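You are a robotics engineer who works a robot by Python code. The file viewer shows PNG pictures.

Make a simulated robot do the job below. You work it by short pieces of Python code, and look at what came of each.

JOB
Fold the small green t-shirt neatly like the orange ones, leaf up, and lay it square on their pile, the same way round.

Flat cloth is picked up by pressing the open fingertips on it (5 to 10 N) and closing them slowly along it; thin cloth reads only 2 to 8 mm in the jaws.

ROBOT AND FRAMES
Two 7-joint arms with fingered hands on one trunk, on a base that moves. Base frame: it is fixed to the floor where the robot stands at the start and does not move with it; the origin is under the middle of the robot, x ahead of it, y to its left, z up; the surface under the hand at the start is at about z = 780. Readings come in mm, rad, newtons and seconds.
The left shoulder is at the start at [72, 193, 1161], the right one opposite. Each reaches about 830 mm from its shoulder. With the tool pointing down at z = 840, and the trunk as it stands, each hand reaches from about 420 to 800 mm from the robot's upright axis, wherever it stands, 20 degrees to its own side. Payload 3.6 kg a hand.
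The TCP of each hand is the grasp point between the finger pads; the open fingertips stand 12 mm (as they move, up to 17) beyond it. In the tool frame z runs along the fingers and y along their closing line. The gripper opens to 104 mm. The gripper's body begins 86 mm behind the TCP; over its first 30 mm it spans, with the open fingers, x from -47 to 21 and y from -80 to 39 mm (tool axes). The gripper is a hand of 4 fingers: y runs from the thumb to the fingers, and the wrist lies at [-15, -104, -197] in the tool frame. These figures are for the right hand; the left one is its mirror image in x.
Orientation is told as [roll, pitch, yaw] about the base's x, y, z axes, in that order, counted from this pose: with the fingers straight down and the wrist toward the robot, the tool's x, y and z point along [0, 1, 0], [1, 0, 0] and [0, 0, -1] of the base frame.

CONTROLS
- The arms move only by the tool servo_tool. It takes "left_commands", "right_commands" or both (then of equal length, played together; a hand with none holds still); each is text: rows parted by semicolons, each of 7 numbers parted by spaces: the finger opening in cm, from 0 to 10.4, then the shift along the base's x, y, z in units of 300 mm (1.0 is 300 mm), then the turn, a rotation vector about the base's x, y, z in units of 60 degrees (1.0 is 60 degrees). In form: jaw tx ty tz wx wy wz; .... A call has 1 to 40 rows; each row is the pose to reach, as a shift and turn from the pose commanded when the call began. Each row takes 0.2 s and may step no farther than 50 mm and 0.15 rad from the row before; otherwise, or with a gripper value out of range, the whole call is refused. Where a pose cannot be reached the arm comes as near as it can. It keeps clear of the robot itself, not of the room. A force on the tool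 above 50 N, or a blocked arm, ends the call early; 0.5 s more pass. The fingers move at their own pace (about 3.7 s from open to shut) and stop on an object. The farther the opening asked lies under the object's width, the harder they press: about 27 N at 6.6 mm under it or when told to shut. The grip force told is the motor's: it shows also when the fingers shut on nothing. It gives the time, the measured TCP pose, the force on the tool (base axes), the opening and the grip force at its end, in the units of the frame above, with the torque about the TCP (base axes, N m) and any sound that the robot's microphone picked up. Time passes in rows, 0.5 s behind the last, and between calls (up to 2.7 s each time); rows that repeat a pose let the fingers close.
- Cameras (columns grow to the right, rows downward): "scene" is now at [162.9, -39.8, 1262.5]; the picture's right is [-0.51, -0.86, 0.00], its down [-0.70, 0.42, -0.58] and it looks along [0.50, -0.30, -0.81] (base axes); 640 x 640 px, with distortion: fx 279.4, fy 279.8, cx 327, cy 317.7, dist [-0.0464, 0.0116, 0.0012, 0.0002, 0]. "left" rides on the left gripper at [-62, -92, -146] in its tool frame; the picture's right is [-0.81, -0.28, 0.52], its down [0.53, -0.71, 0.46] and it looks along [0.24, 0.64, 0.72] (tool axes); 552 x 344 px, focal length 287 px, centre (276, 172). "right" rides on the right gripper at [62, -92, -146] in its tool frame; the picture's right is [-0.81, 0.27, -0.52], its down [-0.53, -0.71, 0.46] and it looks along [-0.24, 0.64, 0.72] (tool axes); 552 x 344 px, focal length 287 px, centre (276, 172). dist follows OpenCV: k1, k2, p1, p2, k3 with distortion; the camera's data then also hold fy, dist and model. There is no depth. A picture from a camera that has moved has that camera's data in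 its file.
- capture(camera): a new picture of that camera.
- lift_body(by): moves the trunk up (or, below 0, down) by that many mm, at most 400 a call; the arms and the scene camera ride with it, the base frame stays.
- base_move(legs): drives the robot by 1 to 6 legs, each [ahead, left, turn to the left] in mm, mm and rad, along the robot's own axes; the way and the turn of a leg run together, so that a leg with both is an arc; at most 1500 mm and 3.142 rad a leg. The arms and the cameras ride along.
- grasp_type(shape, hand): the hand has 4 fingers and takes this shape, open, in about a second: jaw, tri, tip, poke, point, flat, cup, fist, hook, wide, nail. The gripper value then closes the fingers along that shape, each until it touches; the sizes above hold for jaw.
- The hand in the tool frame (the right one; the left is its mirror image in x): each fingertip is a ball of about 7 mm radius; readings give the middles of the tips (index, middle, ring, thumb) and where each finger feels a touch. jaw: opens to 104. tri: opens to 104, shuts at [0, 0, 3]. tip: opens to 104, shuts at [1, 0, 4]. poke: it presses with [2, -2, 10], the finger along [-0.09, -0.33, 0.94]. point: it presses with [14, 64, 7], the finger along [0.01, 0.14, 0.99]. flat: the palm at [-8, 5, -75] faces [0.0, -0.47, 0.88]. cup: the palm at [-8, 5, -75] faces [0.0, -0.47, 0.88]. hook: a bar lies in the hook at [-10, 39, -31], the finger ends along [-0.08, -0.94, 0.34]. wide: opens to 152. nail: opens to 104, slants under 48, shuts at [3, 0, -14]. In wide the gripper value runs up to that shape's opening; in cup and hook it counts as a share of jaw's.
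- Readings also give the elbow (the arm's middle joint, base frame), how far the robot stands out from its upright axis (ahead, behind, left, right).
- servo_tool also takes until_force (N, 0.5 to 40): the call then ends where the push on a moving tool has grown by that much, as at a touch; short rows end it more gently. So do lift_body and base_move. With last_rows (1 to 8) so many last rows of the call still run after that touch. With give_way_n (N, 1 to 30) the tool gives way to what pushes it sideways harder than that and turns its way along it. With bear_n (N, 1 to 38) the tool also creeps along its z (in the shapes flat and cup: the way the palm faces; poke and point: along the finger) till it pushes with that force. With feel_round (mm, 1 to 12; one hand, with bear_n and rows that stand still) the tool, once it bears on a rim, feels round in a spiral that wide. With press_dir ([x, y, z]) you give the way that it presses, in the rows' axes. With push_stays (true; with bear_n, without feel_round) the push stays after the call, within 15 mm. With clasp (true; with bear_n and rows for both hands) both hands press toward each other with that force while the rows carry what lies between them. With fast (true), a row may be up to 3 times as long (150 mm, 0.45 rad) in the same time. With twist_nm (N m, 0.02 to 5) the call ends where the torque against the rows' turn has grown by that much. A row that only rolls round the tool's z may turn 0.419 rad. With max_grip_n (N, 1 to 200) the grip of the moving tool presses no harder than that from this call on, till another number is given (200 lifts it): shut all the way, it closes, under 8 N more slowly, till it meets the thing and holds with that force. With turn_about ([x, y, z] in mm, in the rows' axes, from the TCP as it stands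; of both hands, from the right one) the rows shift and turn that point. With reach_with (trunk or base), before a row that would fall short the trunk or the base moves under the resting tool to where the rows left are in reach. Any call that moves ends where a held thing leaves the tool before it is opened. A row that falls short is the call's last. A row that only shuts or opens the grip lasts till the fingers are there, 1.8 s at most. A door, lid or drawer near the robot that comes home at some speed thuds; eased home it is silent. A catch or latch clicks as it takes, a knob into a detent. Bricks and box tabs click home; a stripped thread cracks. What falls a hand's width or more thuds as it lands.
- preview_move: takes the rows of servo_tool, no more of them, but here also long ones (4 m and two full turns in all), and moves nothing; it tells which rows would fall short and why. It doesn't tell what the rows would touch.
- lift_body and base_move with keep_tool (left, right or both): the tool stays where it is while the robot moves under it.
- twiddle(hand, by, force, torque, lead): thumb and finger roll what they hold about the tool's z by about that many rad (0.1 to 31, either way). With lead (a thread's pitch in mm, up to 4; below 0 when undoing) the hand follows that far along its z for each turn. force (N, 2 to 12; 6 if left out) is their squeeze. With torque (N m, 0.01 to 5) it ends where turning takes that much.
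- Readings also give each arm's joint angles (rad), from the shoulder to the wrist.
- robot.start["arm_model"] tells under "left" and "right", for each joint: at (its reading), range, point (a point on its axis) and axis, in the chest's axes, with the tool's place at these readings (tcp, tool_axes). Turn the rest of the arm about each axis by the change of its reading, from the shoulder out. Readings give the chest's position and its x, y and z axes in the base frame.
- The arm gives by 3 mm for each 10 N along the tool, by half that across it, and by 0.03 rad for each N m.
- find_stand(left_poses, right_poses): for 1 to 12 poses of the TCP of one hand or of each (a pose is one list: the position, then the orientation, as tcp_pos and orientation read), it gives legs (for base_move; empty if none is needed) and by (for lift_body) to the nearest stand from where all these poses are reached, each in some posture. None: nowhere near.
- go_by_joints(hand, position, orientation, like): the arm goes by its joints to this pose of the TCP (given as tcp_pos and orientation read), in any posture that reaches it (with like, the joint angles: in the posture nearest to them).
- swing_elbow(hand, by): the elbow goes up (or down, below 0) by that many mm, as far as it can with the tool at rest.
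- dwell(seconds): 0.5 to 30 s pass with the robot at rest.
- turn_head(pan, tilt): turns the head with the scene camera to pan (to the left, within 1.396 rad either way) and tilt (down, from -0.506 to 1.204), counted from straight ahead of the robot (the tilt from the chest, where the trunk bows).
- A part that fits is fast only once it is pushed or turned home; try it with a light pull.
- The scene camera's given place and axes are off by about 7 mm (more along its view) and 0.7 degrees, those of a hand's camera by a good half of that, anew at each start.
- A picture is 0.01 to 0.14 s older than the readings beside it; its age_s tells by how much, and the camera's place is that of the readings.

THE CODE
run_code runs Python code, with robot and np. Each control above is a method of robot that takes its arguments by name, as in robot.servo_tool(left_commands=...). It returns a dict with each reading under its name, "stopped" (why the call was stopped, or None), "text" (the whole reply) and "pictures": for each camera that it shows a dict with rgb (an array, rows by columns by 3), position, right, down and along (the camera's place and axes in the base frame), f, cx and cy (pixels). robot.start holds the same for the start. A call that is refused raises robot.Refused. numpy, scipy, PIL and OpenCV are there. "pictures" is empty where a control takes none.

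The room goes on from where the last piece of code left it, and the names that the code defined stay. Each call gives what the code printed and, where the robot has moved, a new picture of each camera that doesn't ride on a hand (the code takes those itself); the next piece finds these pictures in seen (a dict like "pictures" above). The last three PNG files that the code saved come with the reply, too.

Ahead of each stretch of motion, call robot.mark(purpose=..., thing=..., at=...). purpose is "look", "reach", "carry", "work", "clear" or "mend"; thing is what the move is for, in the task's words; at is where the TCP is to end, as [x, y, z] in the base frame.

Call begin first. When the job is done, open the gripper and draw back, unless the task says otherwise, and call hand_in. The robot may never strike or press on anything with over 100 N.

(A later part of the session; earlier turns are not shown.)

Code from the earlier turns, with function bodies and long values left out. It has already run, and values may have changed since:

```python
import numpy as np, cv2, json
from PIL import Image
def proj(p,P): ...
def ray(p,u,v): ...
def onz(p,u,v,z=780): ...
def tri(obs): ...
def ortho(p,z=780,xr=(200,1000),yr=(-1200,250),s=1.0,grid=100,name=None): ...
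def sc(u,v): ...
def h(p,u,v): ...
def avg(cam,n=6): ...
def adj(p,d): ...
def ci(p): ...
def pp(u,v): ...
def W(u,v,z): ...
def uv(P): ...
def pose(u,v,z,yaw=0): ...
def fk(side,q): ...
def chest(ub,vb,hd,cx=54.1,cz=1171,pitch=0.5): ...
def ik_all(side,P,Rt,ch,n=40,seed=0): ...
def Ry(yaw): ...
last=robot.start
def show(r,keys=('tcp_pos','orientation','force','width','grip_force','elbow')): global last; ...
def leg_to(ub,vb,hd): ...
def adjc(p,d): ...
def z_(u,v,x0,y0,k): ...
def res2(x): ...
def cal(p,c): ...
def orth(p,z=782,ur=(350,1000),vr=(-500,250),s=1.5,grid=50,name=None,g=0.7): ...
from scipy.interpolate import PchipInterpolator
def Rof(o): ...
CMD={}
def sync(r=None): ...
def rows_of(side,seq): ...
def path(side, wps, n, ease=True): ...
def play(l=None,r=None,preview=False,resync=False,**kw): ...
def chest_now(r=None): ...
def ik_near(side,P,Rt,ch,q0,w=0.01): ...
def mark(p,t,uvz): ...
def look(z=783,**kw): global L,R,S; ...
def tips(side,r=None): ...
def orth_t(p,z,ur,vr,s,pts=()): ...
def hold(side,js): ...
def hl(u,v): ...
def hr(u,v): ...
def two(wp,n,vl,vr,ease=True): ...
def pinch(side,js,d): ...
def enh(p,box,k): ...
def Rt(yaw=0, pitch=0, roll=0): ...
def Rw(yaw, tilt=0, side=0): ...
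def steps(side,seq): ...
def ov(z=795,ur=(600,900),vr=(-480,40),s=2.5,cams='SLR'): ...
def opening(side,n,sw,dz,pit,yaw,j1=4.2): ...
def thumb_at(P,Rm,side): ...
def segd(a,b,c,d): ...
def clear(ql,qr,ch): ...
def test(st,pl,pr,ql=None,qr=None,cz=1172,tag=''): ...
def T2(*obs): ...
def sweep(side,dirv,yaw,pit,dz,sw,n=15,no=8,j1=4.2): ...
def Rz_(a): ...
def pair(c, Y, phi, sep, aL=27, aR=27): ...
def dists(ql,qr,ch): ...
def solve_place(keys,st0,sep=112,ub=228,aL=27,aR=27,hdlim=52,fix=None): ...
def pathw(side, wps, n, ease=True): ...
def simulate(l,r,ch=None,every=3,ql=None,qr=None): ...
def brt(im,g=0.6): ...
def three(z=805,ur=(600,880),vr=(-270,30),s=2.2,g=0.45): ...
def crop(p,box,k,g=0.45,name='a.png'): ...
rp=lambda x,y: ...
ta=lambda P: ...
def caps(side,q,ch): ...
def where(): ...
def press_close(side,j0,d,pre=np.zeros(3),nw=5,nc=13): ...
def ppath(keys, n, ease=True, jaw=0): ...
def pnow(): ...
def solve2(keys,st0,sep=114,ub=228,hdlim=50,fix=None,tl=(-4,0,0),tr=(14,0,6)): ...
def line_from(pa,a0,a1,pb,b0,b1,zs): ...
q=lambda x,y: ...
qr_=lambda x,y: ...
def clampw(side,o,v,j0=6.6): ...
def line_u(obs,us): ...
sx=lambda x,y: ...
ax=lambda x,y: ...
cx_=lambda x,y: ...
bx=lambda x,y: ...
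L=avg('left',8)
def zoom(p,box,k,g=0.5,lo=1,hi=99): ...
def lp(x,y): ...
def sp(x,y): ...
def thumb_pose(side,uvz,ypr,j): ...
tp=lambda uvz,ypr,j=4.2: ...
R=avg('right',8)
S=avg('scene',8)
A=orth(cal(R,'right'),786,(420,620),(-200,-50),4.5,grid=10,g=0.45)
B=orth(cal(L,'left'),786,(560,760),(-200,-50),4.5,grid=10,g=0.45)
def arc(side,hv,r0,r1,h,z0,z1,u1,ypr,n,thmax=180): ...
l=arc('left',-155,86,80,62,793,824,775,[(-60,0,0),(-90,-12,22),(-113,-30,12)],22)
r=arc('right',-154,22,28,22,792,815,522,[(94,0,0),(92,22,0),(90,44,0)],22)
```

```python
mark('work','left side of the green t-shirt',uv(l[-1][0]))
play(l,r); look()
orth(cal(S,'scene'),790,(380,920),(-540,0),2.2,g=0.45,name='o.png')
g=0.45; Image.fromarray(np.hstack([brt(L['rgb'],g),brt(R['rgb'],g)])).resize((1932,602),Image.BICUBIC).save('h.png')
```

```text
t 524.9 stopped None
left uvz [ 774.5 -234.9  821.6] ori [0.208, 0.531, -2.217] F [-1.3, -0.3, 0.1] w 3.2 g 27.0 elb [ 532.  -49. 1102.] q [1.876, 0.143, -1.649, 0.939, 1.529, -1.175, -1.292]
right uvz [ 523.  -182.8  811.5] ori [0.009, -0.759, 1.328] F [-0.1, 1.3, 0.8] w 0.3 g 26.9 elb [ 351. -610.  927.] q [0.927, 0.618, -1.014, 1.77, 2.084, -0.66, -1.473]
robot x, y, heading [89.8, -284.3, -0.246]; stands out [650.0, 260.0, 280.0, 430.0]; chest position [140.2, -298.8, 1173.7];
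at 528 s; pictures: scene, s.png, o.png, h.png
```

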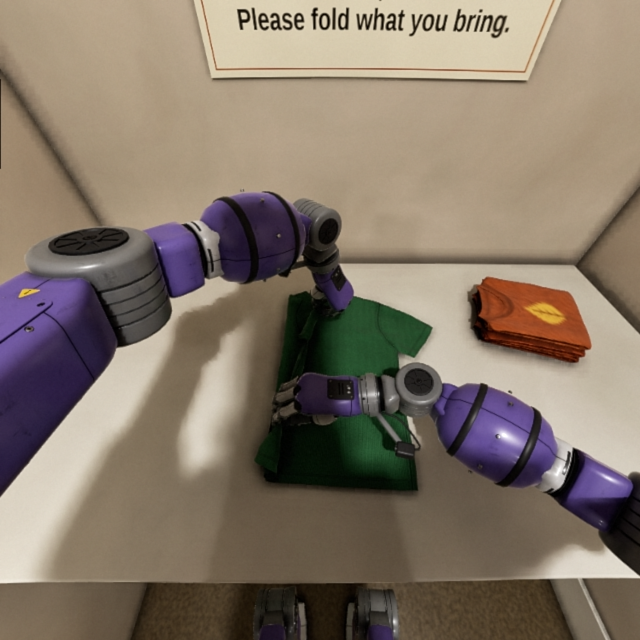

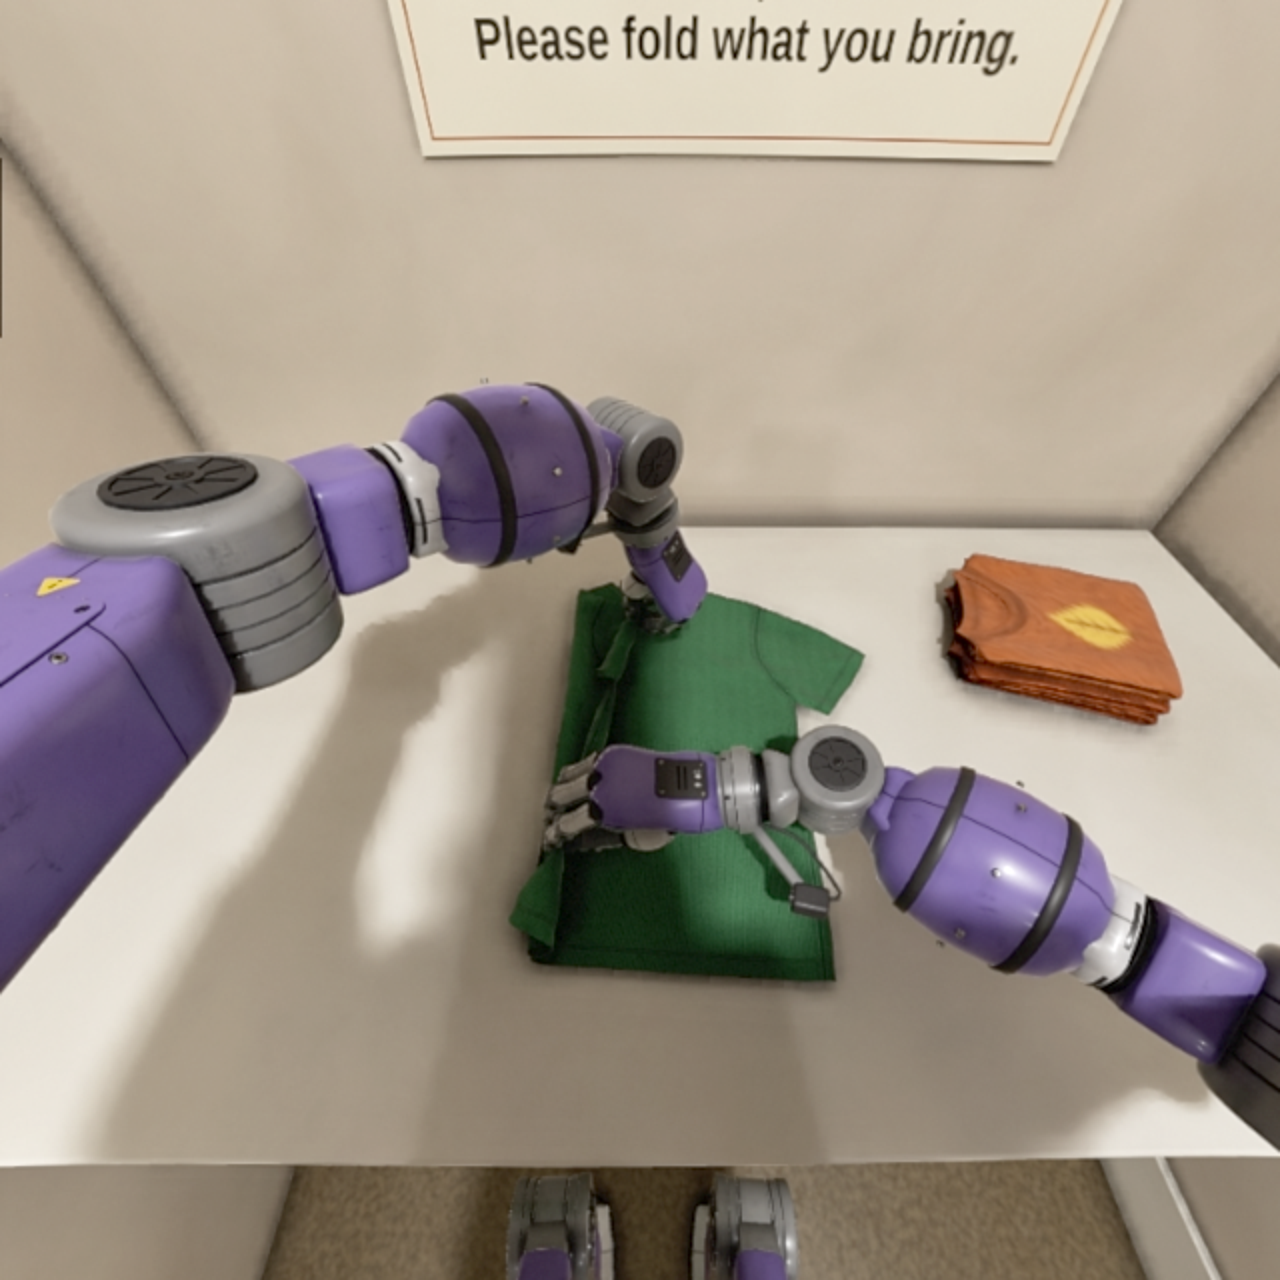

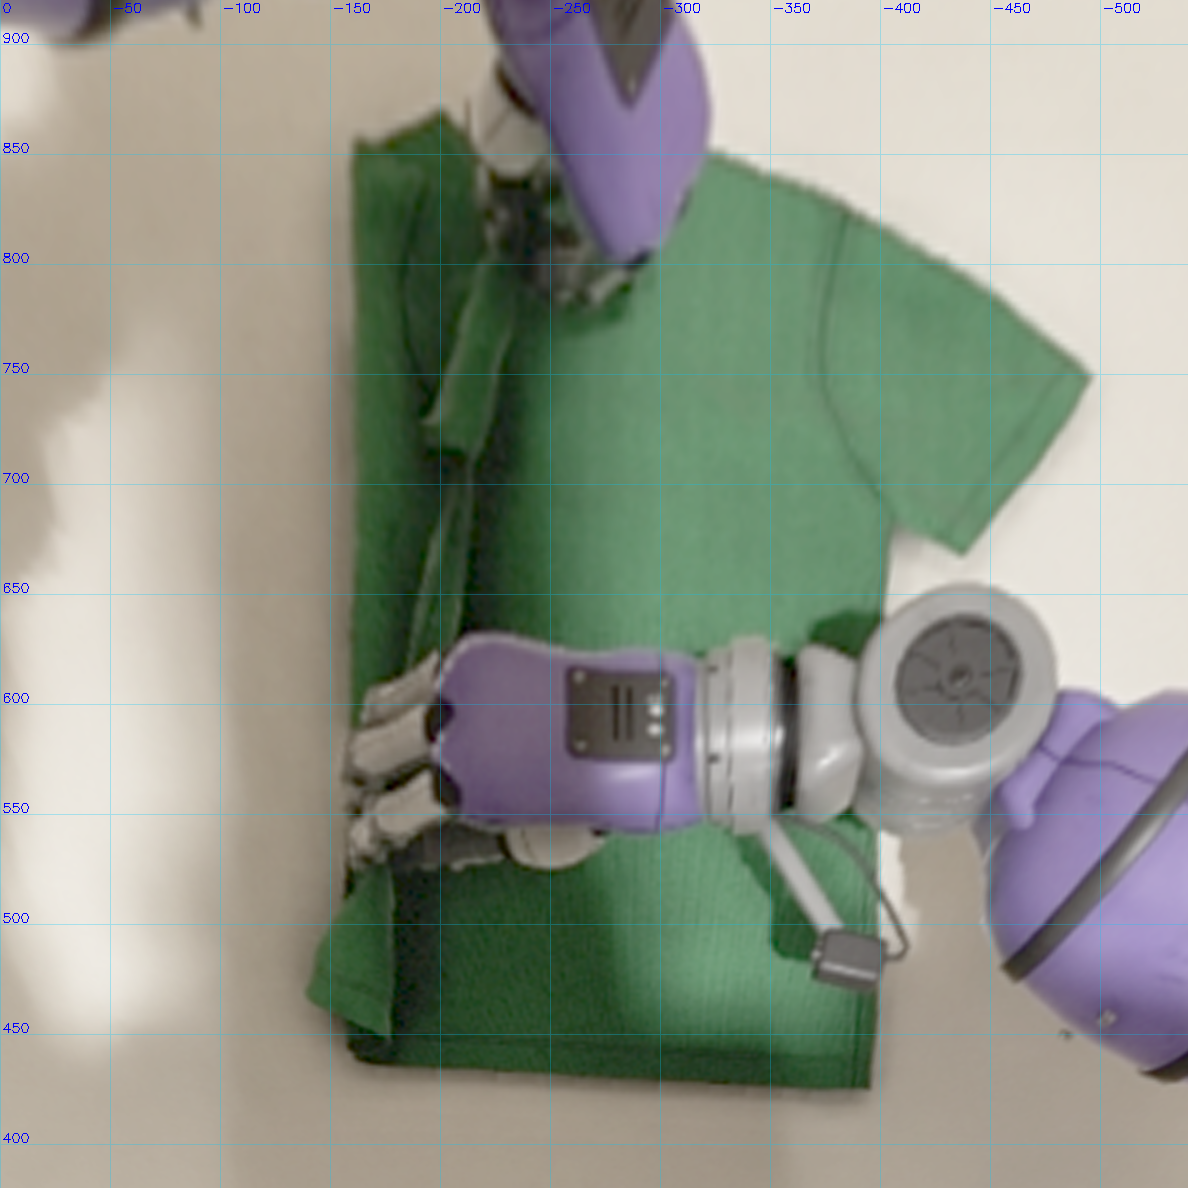

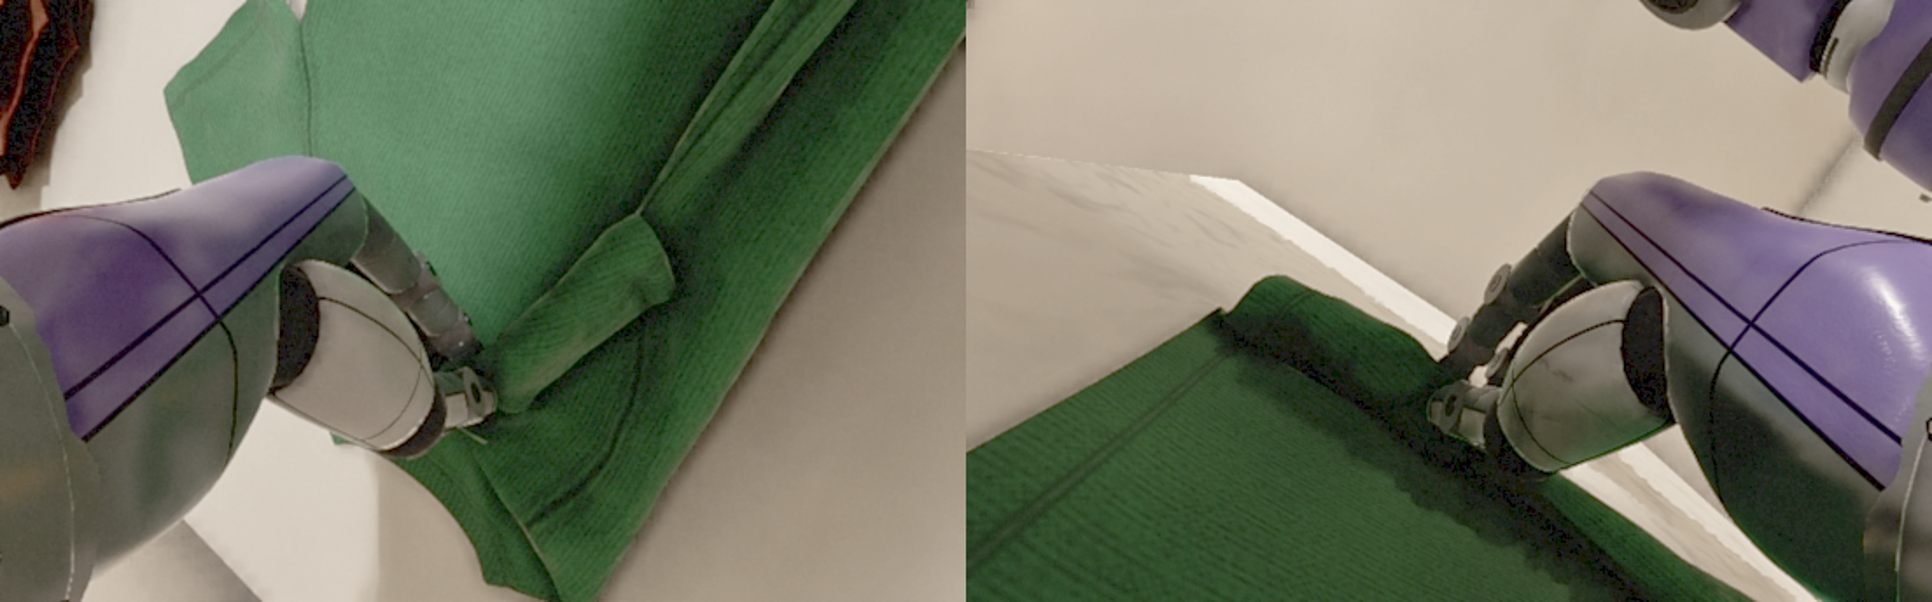

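```python
r=pathw('right',[(0,(0,0,0),(90,44,0),0.4),(0.35,(523,-176,822),(90,40,0),3.0),(0.55,(522,-192,836),(90,28,0),4.2),(0.8,(495,-175,862),(90,4,0),5.0),(1,(468,-150,858),(90,-10,0),5.0)],18,ease=False)
print(steps('right',r)); simulate(hold('left',[0]*18),r)
mark('work','hem corner of the green t-shirt',(468,-150,858))
play(None,r); look()
A=orth(cal(R,'right'),800,(400,640),(-280,-80),3.5,grid=20,g=0.45); B=orth(cal(S,'scene'),800,(400,640),(-280,-80),3.5,grid=20,g=0.45)
Image.fromarray(np.hstack([A,B])).save('a.png'); print(tips('right').round())
Image.fromarray(np.hstack([brt(L['rgb'],g),brt(R['rgb'],g)])).resize((1932,602),Image.BICUBIC).save('h.png')
```

```text
(np.float64(11.646408294670586), 0.10178106464642796)
0 0.0 [ 1.9  0.1 -1.6  0.9  1.5 -1.2 -1.3] 0.0 [ 0.9  0.6 -1.   1.8  2.1 -0.6 -1.5] arm-arm 134 palm/palm vl 8 vr -665 umax 807 zmin 828
3 0.0 [ 1.9  0.1 -1.6  0.9  1.5 -1.2 -1.3] 0.0 [ 1.   0.6 -1.1  1.8  2.  -0.6 -1.4] arm-arm 133 palm/palm vl 8 vr -666 umax 807 zmin 836
6 0.0 [ 1.9  0.1 -1.6  0.9  1.5 -1.2 -1.3] 0.0 [ 1.   0.7 -1.1  1.9  1.9 -0.6 -1.3] arm-arm 132 palm/wrist vl 8 vr -673 umax 807 zmin 851
9 0.0 [ 1.9  0.1 -1.6  0.9  1.5 -1.2 -1.3] 0.0 [ 1.2  0.7 -1.2  2.   1.6 -0.6 -0.8] arm-arm 118 fore/palm vl 8 vr -687 umax 807 zmin 891
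12 0.0 [ 1.9  0.1 -1.6  0.9  1.5 -1.2 -1.3] 0.0 [ 1.4  0.6 -1.3  2.1  1.2 -0.9 -0.2] arm-arm 91 fore/palm vl 8 vr -656 umax 807 zmin 944
15 0.0 [ 1.9  0.1 -1.6  0.9  1.5 -1.2 -1.3] 0.0 [ 1.5  0.4 -1.4  2.1  1.1 -1.2  0. ] arm-arm 70 fore/wrist vl 8 vr -600 umax 807 zmin 944
17 0.0 [ 1.9  0.1 -1.6  0.9  1.5 -1.2 -1.3] 0.0 [ 1.6  0.3 -1.4  2.1  1.1 -1.3  0.1] arm-arm 54 fore/fore vl 8 vr -558 umax 807 zmin 944
t 532.2 stopped None
left uvz [ 774.4 -234.8  821.6] ori [0.208, 0.531, -2.215] F [-1.1, -0.4, 0.0] w 3.2 g 27.3 elb [ 532.  -49. 1102.] q [1.876, 0.143, -1.648, 0.941, 1.529, -1.175, -1.288]
right uvz [ 468.9 -150.6  854.7] ori [0.003, 0.18, 1.33] F [-0.2, -0.1, -0.5] w 49.0 g 0.0 elb [ 503. -505. 1031.] q [1.614, 0.272, -1.48, 2.056, 1.094, -1.276, 0.164]
robot x, y, heading [89.8, -284.2, -0.246]; stands out [650.0, 260.0, 280.0, 310.0]; chest position [140.2, -298.4, 1173.3]; 
[[ 463. -120.  845.]
 [ 480. -119.  845.]
 [ 496. -119.  849.]
 [ 469. -183.  858.]]
at 535 s; pictures: scene, s.png, a.png, h.png
```

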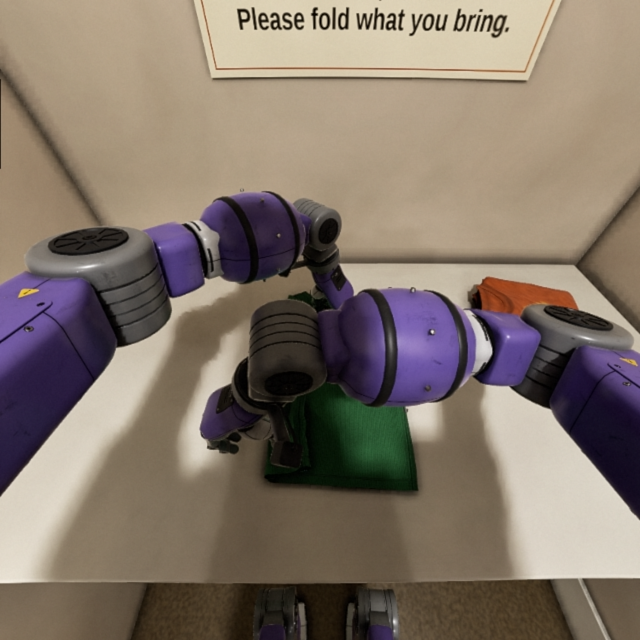

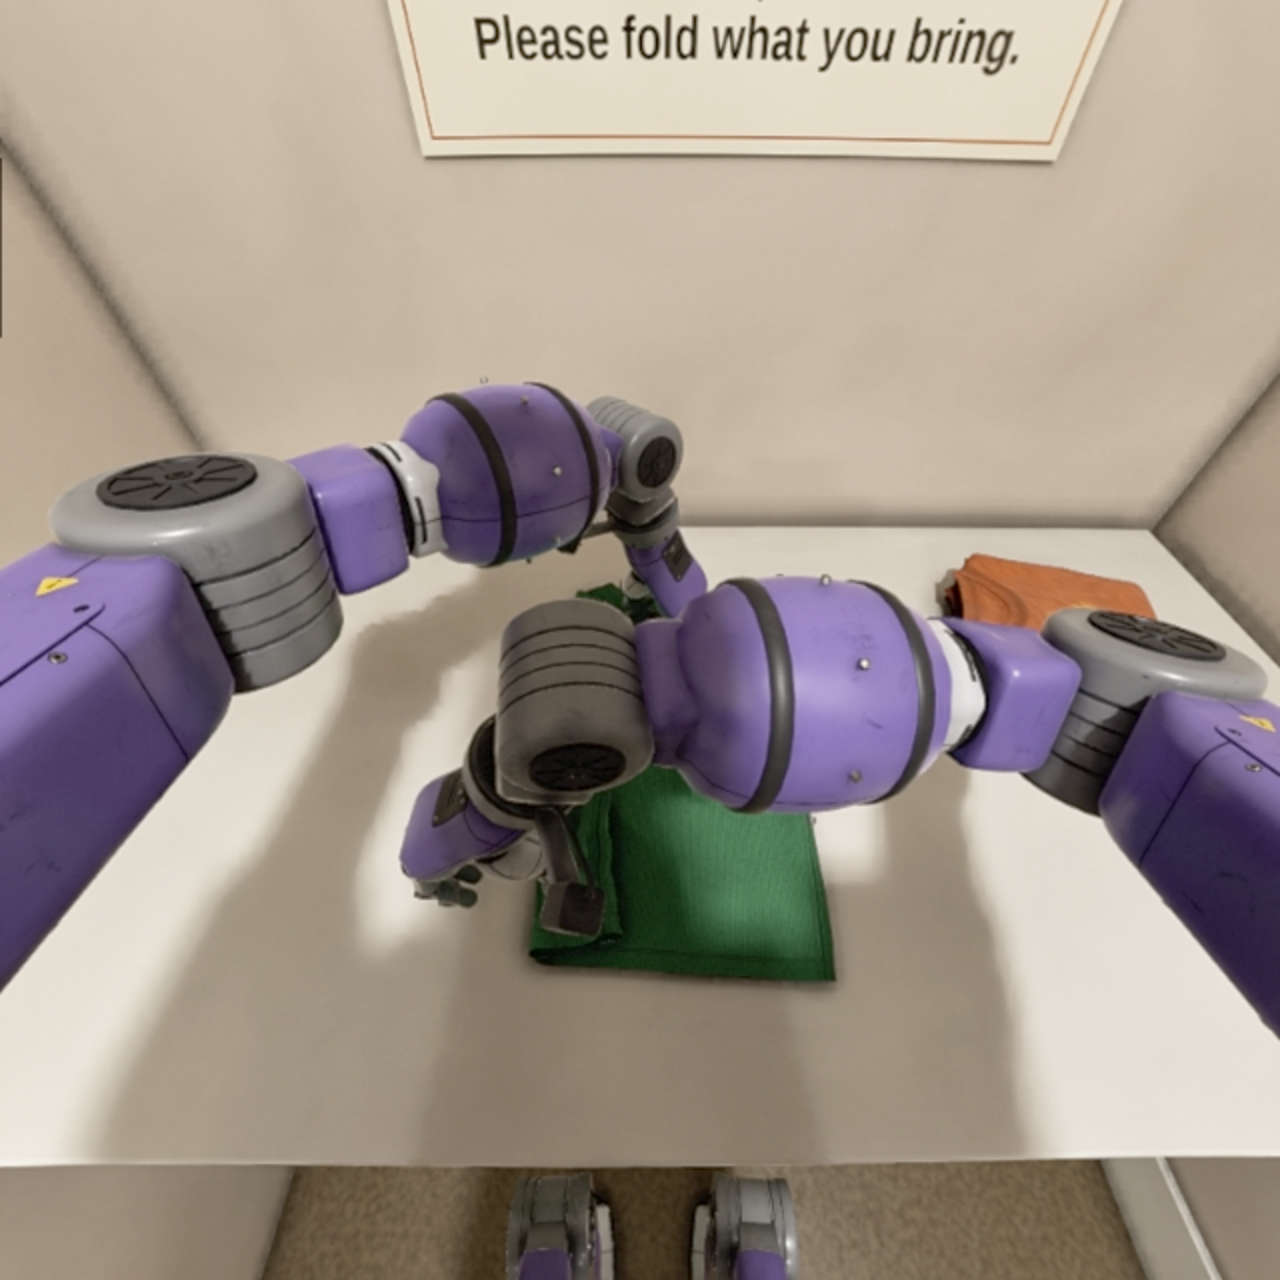

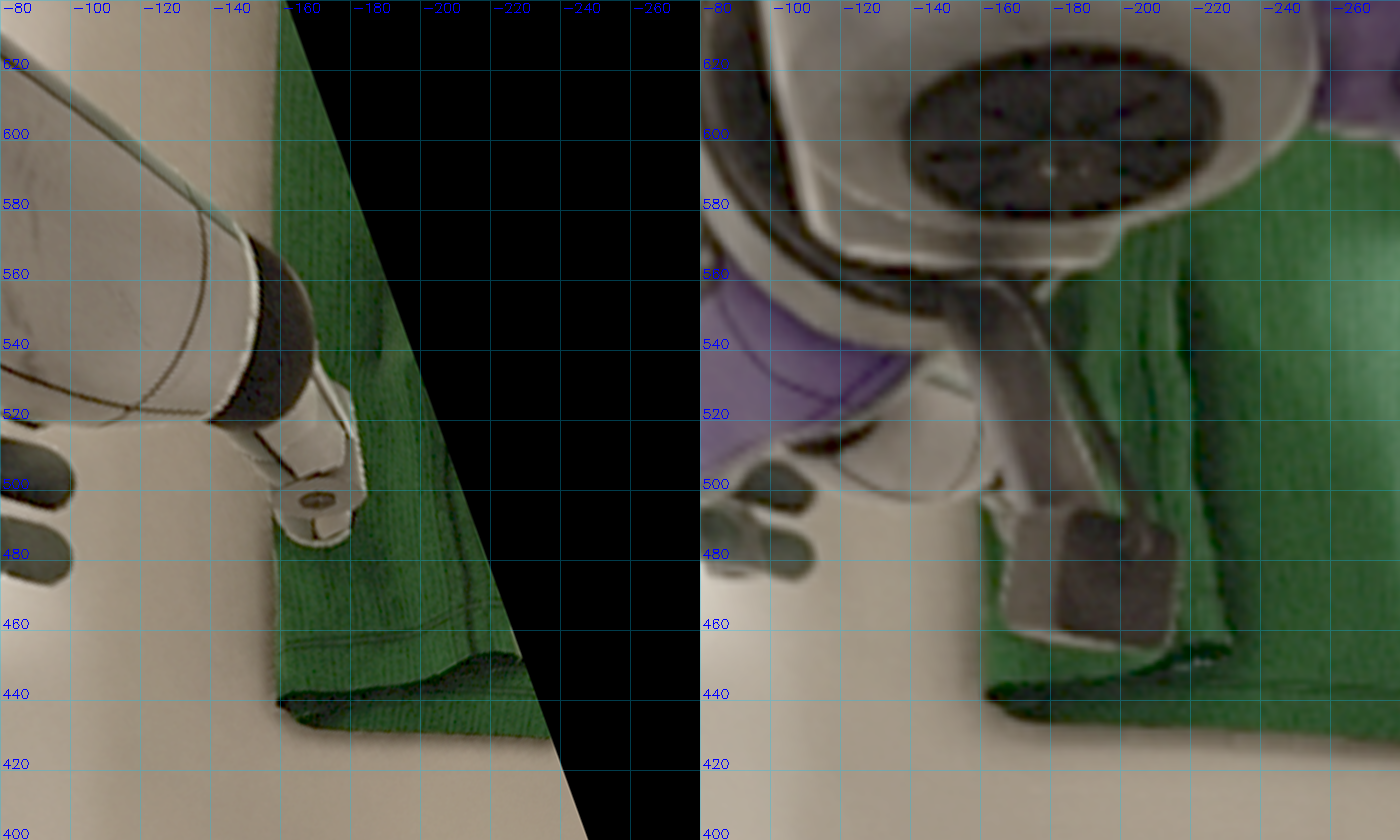

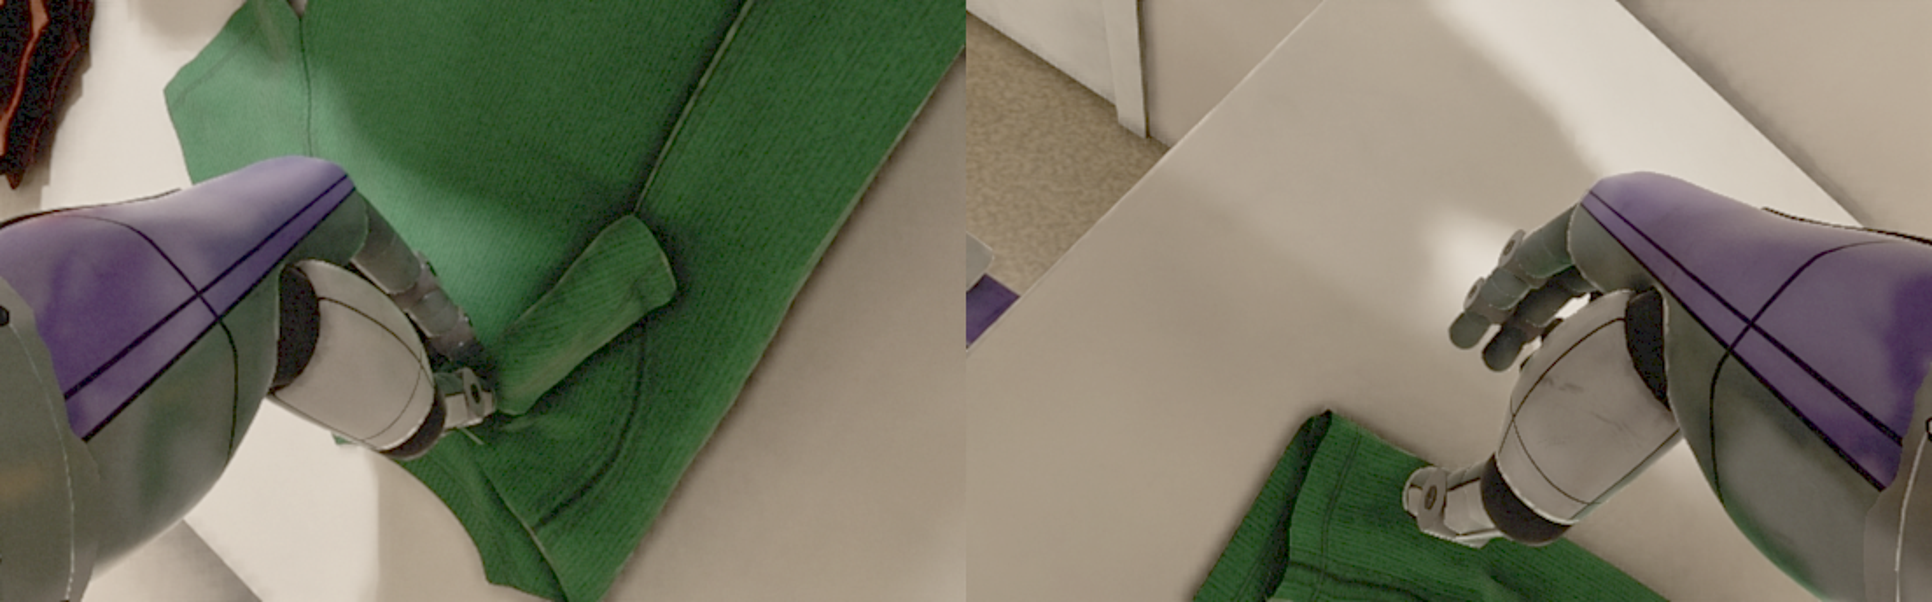

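```python
l=pathw('left',[(0,(0,0,0),(-113,-30,12),0.4),(0.45,(766,-258,824),(-106,-12,14),3.6),(0.8,(752,-305,820),(-98,-2,16),4.2),(1,(745,-318,850),(-94,0,16),4.2)],18,ease=False)
r=pathw('right',[(0,(0,0,0),(90,-10,0),5.0),(0.4,(520,-330,875),(78,0,0),4.0),(0.75,(650,-455,875),(64,0,0),3.2),(1,(720,-490,865),(56,0,0),3.0)],18)
print(steps('left',l),steps('right',r)); simulate(l,r,every=2); play(l,r,preview=True)
```

```text
(np.float64(12.148906698769487), 0.04550969398802129) (np.float64(39.58650436859384), 0.05071687015883892)
0 0.0 [ 1.9  0.2 -1.6  0.9  1.6 -1.2 -1.3] 0.0 [ 1.6  0.3 -1.5  2.1  1.1 -1.3  0.2] arm-arm 72 fore/wrist vl 14 vr -581 umax 806 zmin 945
2 0.0 [ 1.8  0.2 -1.6  0.9  1.6 -1.1 -1.3] 0.0 [ 1.6  0.5 -1.4  2.2  1.1 -1.2  0.1] arm-arm 105 fore/palm vl 22 vr -636 umax 808 zmin 945
4 0.0 [ 1.8  0.2 -1.5  1.   1.6 -1.1 -1.3] 0.0 [ 1.6  0.8 -1.4  2.3  1.2 -1.1  0. ] arm-arm 133 fore/palm vl 29 vr -697 umax 809 zmin 943
6 0.0 [ 1.8  0.2 -1.5  1.   1.7 -1.1 -1.3] 0.0 [ 1.5  1.  -1.3  2.3  1.3 -1.  -0.1] arm-arm 154 palm/fing vl 36 vr -744 umax 808 zmin 941
8 0.0 [ 1.8  0.3 -1.5  1.   1.7 -1.  -1.3] 0.0 [ 1.5  1.1 -1.3  2.2  1.4 -0.9 -0.3] arm-arm 128 palm/fing vl 42 vr -769 umax 804 zmin 938
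10 0.0 [ 1.8  0.3 -1.5  1.   1.7 -1.  -1.2] 0.0 [ 1.5  1.1 -1.2  2.   1.6 -0.9 -0.5] arm-arm 98 fing/fing vl 45 vr -774 umax 796 zmin 933
12 0.0 [ 1.7  0.3 -1.5  1.1  1.7 -0.9 -1.2] 0.0 [ 1.6  1.1 -1.2  1.8  1.7 -1.  -0.6] arm-arm 80 fing/fing vl 46 vr -768 umax 792 zmin 928
14 0.0 [ 1.7  0.3 -1.5  1.1  1.7 -0.9 -1.1] 0.0 [ 1.6  1.  -1.2  1.6  1.7 -1.  -0.6] arm-arm 77 fing/fing vl 48 vr -759 umax 789 zmin 927
16 0.0 [ 1.7  0.3 -1.5  1.2  1.6 -0.8 -1. ] 0.0 [ 1.6  1.  -1.2  1.5  1.7 -1.  -0.6] arm-arm 75 fing/fing vl 54 vr -750 umax 786 zmin 942
17 0.0 [ 1.8  0.3 -1.5  1.2  1.6 -0.8 -0.9] 0.0 [ 1.6  1.  -1.2  1.5  1.7 -1.  -0.6] arm-arm 73 fing/fing vl 57 vr -747 umax 785 zmin 954
every row is in reach
left fingertips at the last pose, as now bent (base frame): [[641.0, -497.0, 842.0], [655.0, -499.0, 847.0], [671.0, -500.0, 854.0], [648.0, -485.0, 846.0]]
right fingertips at the last pose, as now bent (base frame): [[601.0, -624.0, 857.0], [613.0, -636.0, 857.0], [624.0, -649.0, 861.0], [558.0, -671.0, 858.0]]
at 538 s; pictures: scene
```

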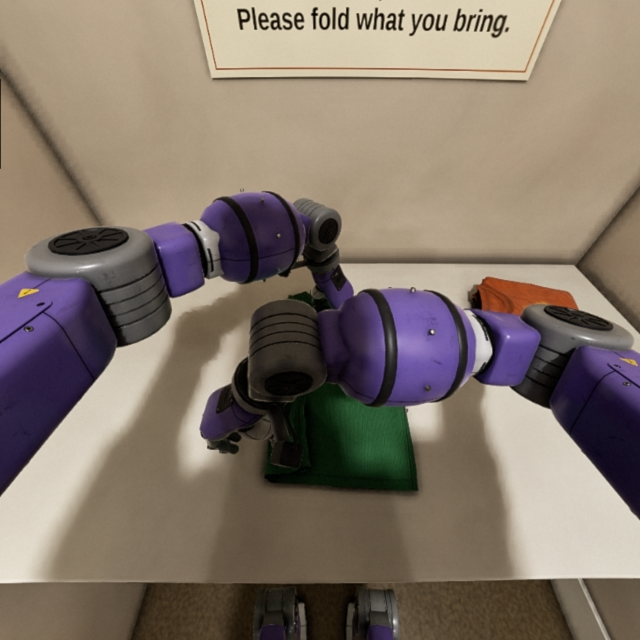

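```python
mark('work','left sleeve of the green t-shirt',(745,-318,850))
play(l,r); look()
orth(cal(S,'scene'),795,(380,920),(-540,0),2.2,g=0.45,name='o.png')
Image.fromarray(np.hstack([brt(L['rgb'],g),brt(R['rgb'],g)])).resize((1932,602),Image.BICUBIC).save('h.png')
```

```text
t 542.7 stopped None
left uvz [ 744.6 -318.   846.8] ori [0.279, 0.007, -1.888] F [-1.1, -0.5, -0.4] w 40.9 g 0.0 elb [ 519.    1. 1076.] q [1.766, 0.3, -1.477, 1.23, 1.604, -0.845, -0.941]
right uvz [ 720.9 -490.9  861.2] ori [0.007, 0.005, 0.733] F [0.1, 0.3, -0.4] w 31.6 g 0.1 elb [ 408. -690. 1084.] q [1.604, 0.967, -1.22, 1.477, 1.684, -0.967, -0.628]
robot x, y, heading [89.8, -284.3, -0.246]; stands out [630.0, 260.0, 330.0, 500.0]; chest position [140.0, -298.9, 1173.7];
at 543 s; pictures: scene, s.png, o.png, h.png
```

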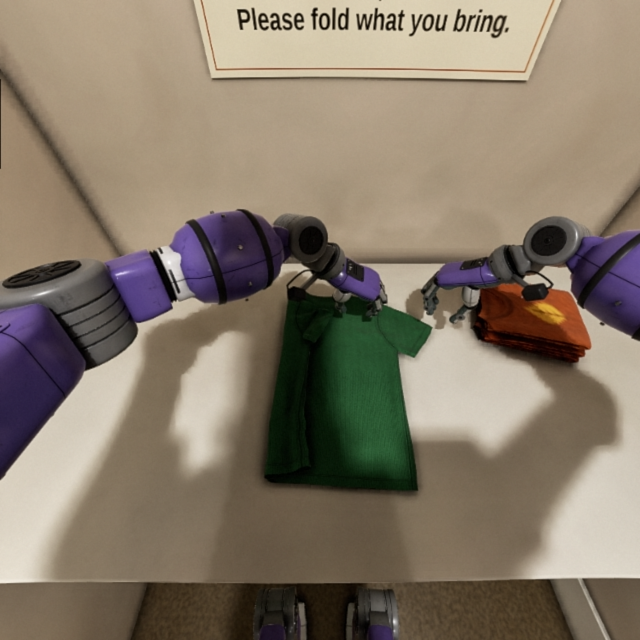

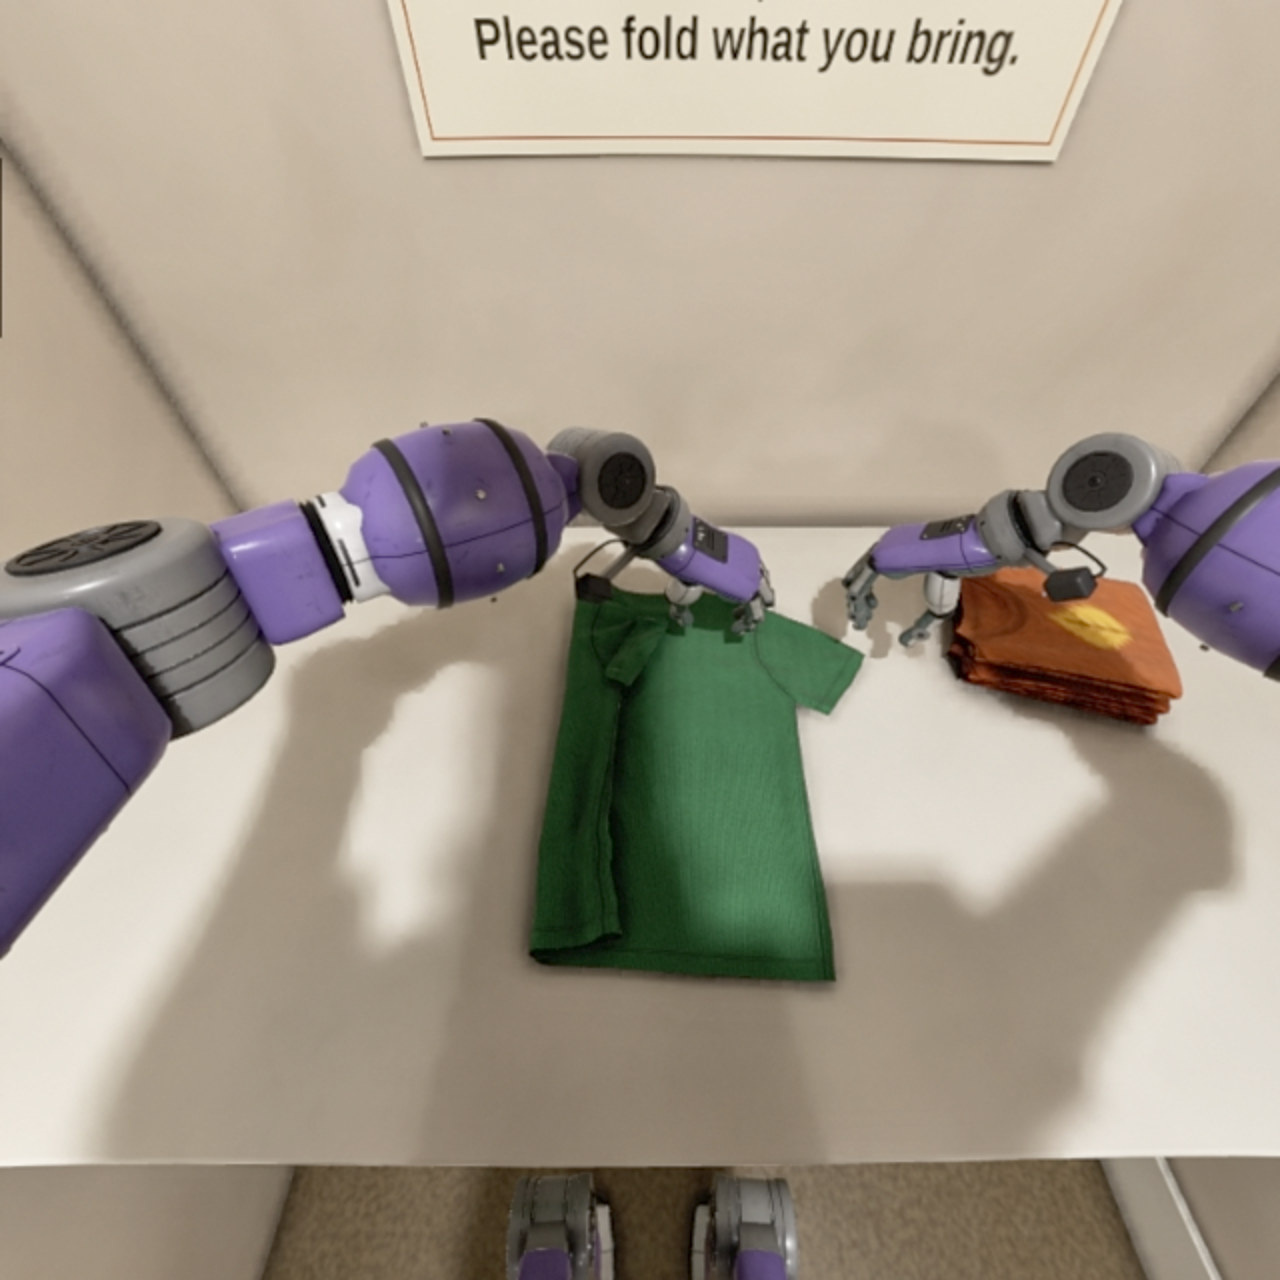

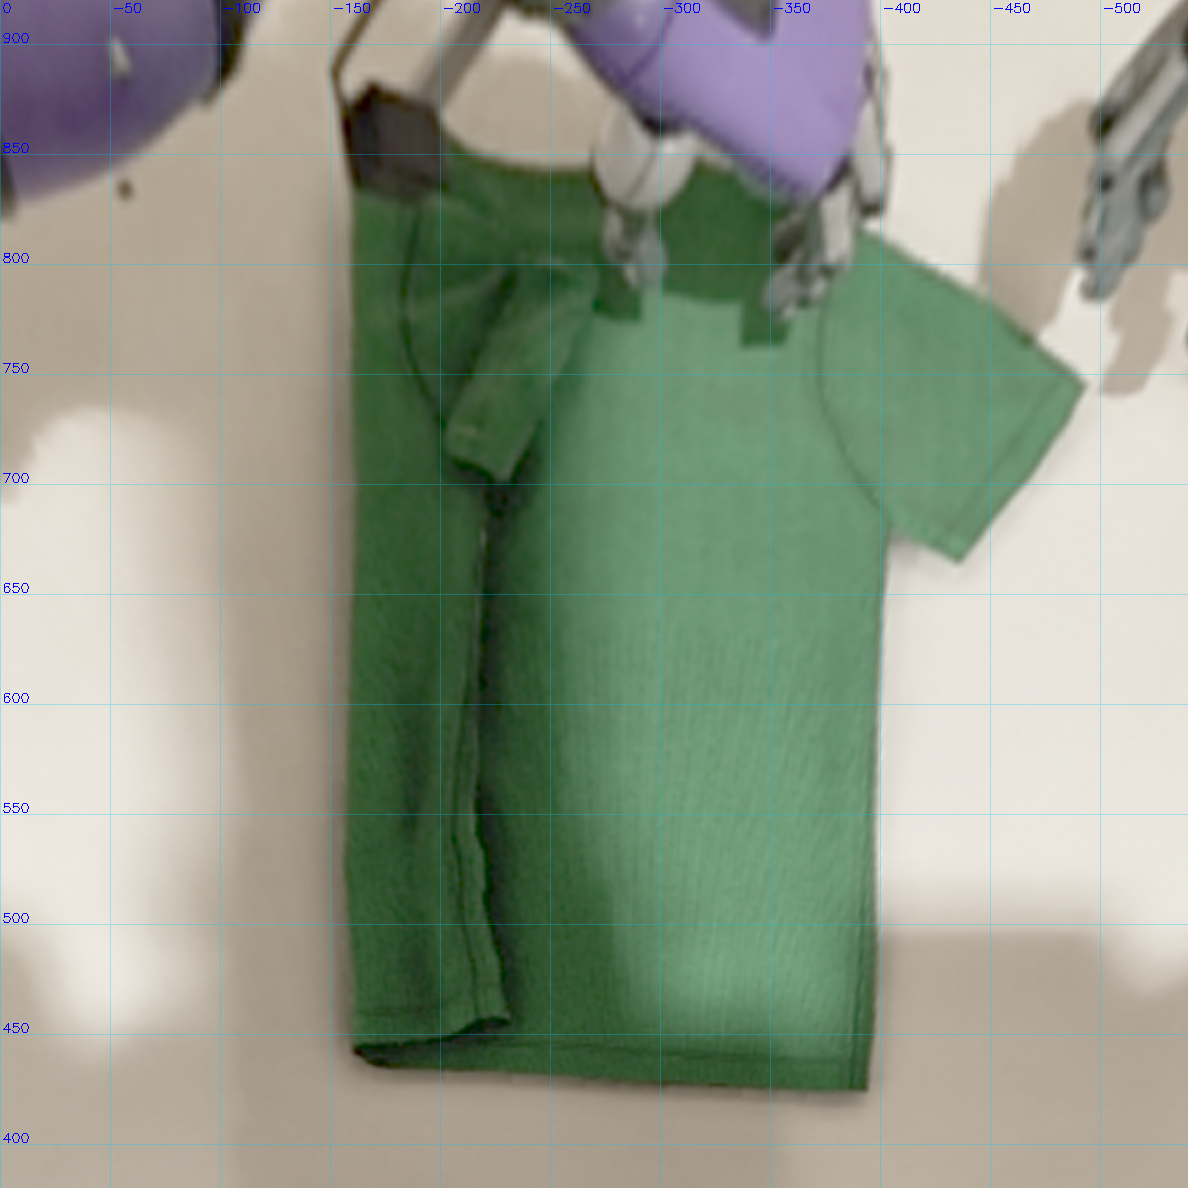

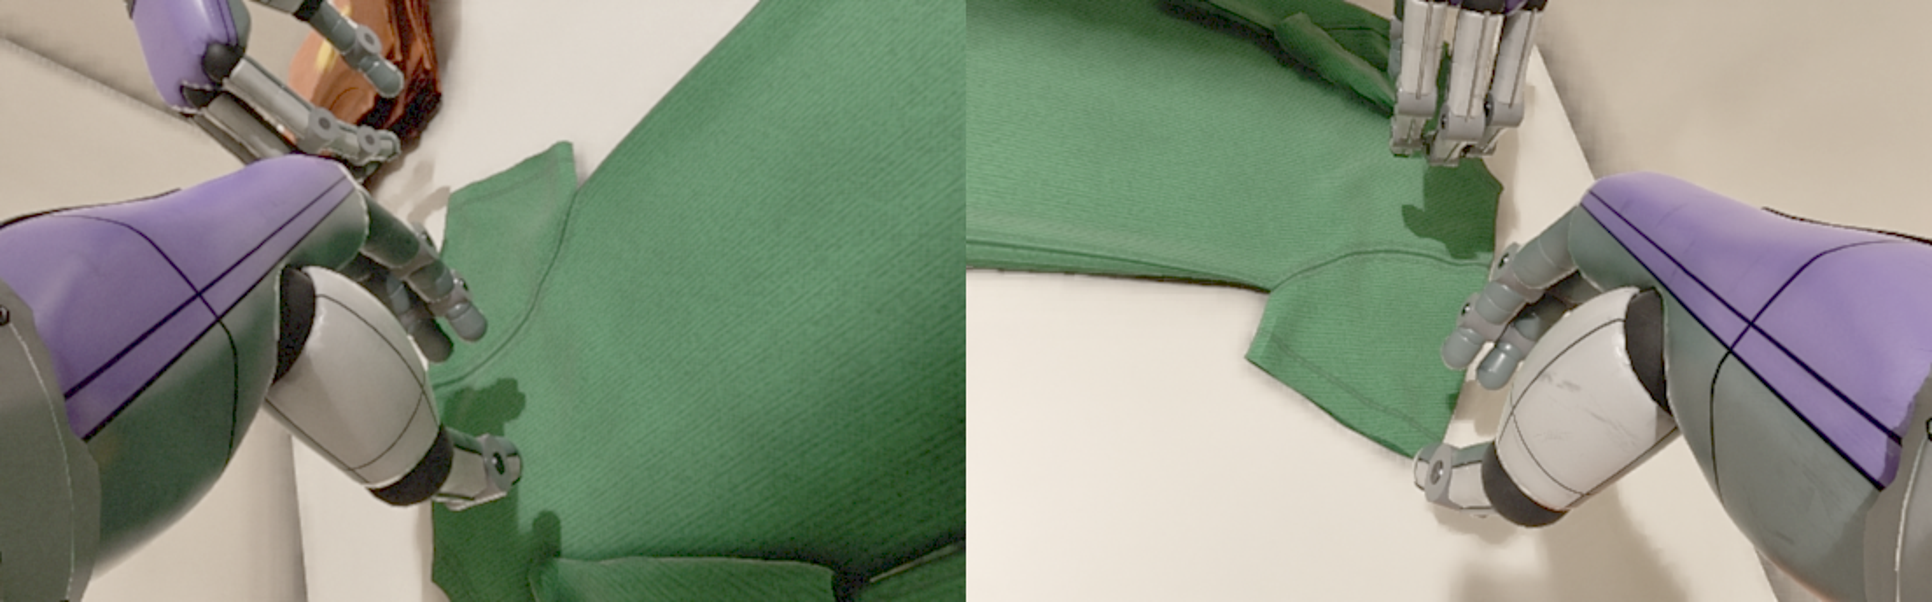

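```python
S=avg('scene',8); R=avg('right',8); L=avg('left',6)
Sc,Rc,Lc=cal(S,'scene'),cal(R,'right'),cal(L,'left')
A=zoom(R,(150,0,270,80),9); B=zoom(S,(285,295,345,355),12)
Image.fromarray(np.hstack([A,B])).save('c.png')
Image.fromarray(np.hstack([orth(p,815,(650,860),(-310,-140),3.5,grid=20,g=0.45) for p in(Sc,Rc,Lc)])).save('a.png')
```

```text
at 543 s; pictures: c.png, a.png
```

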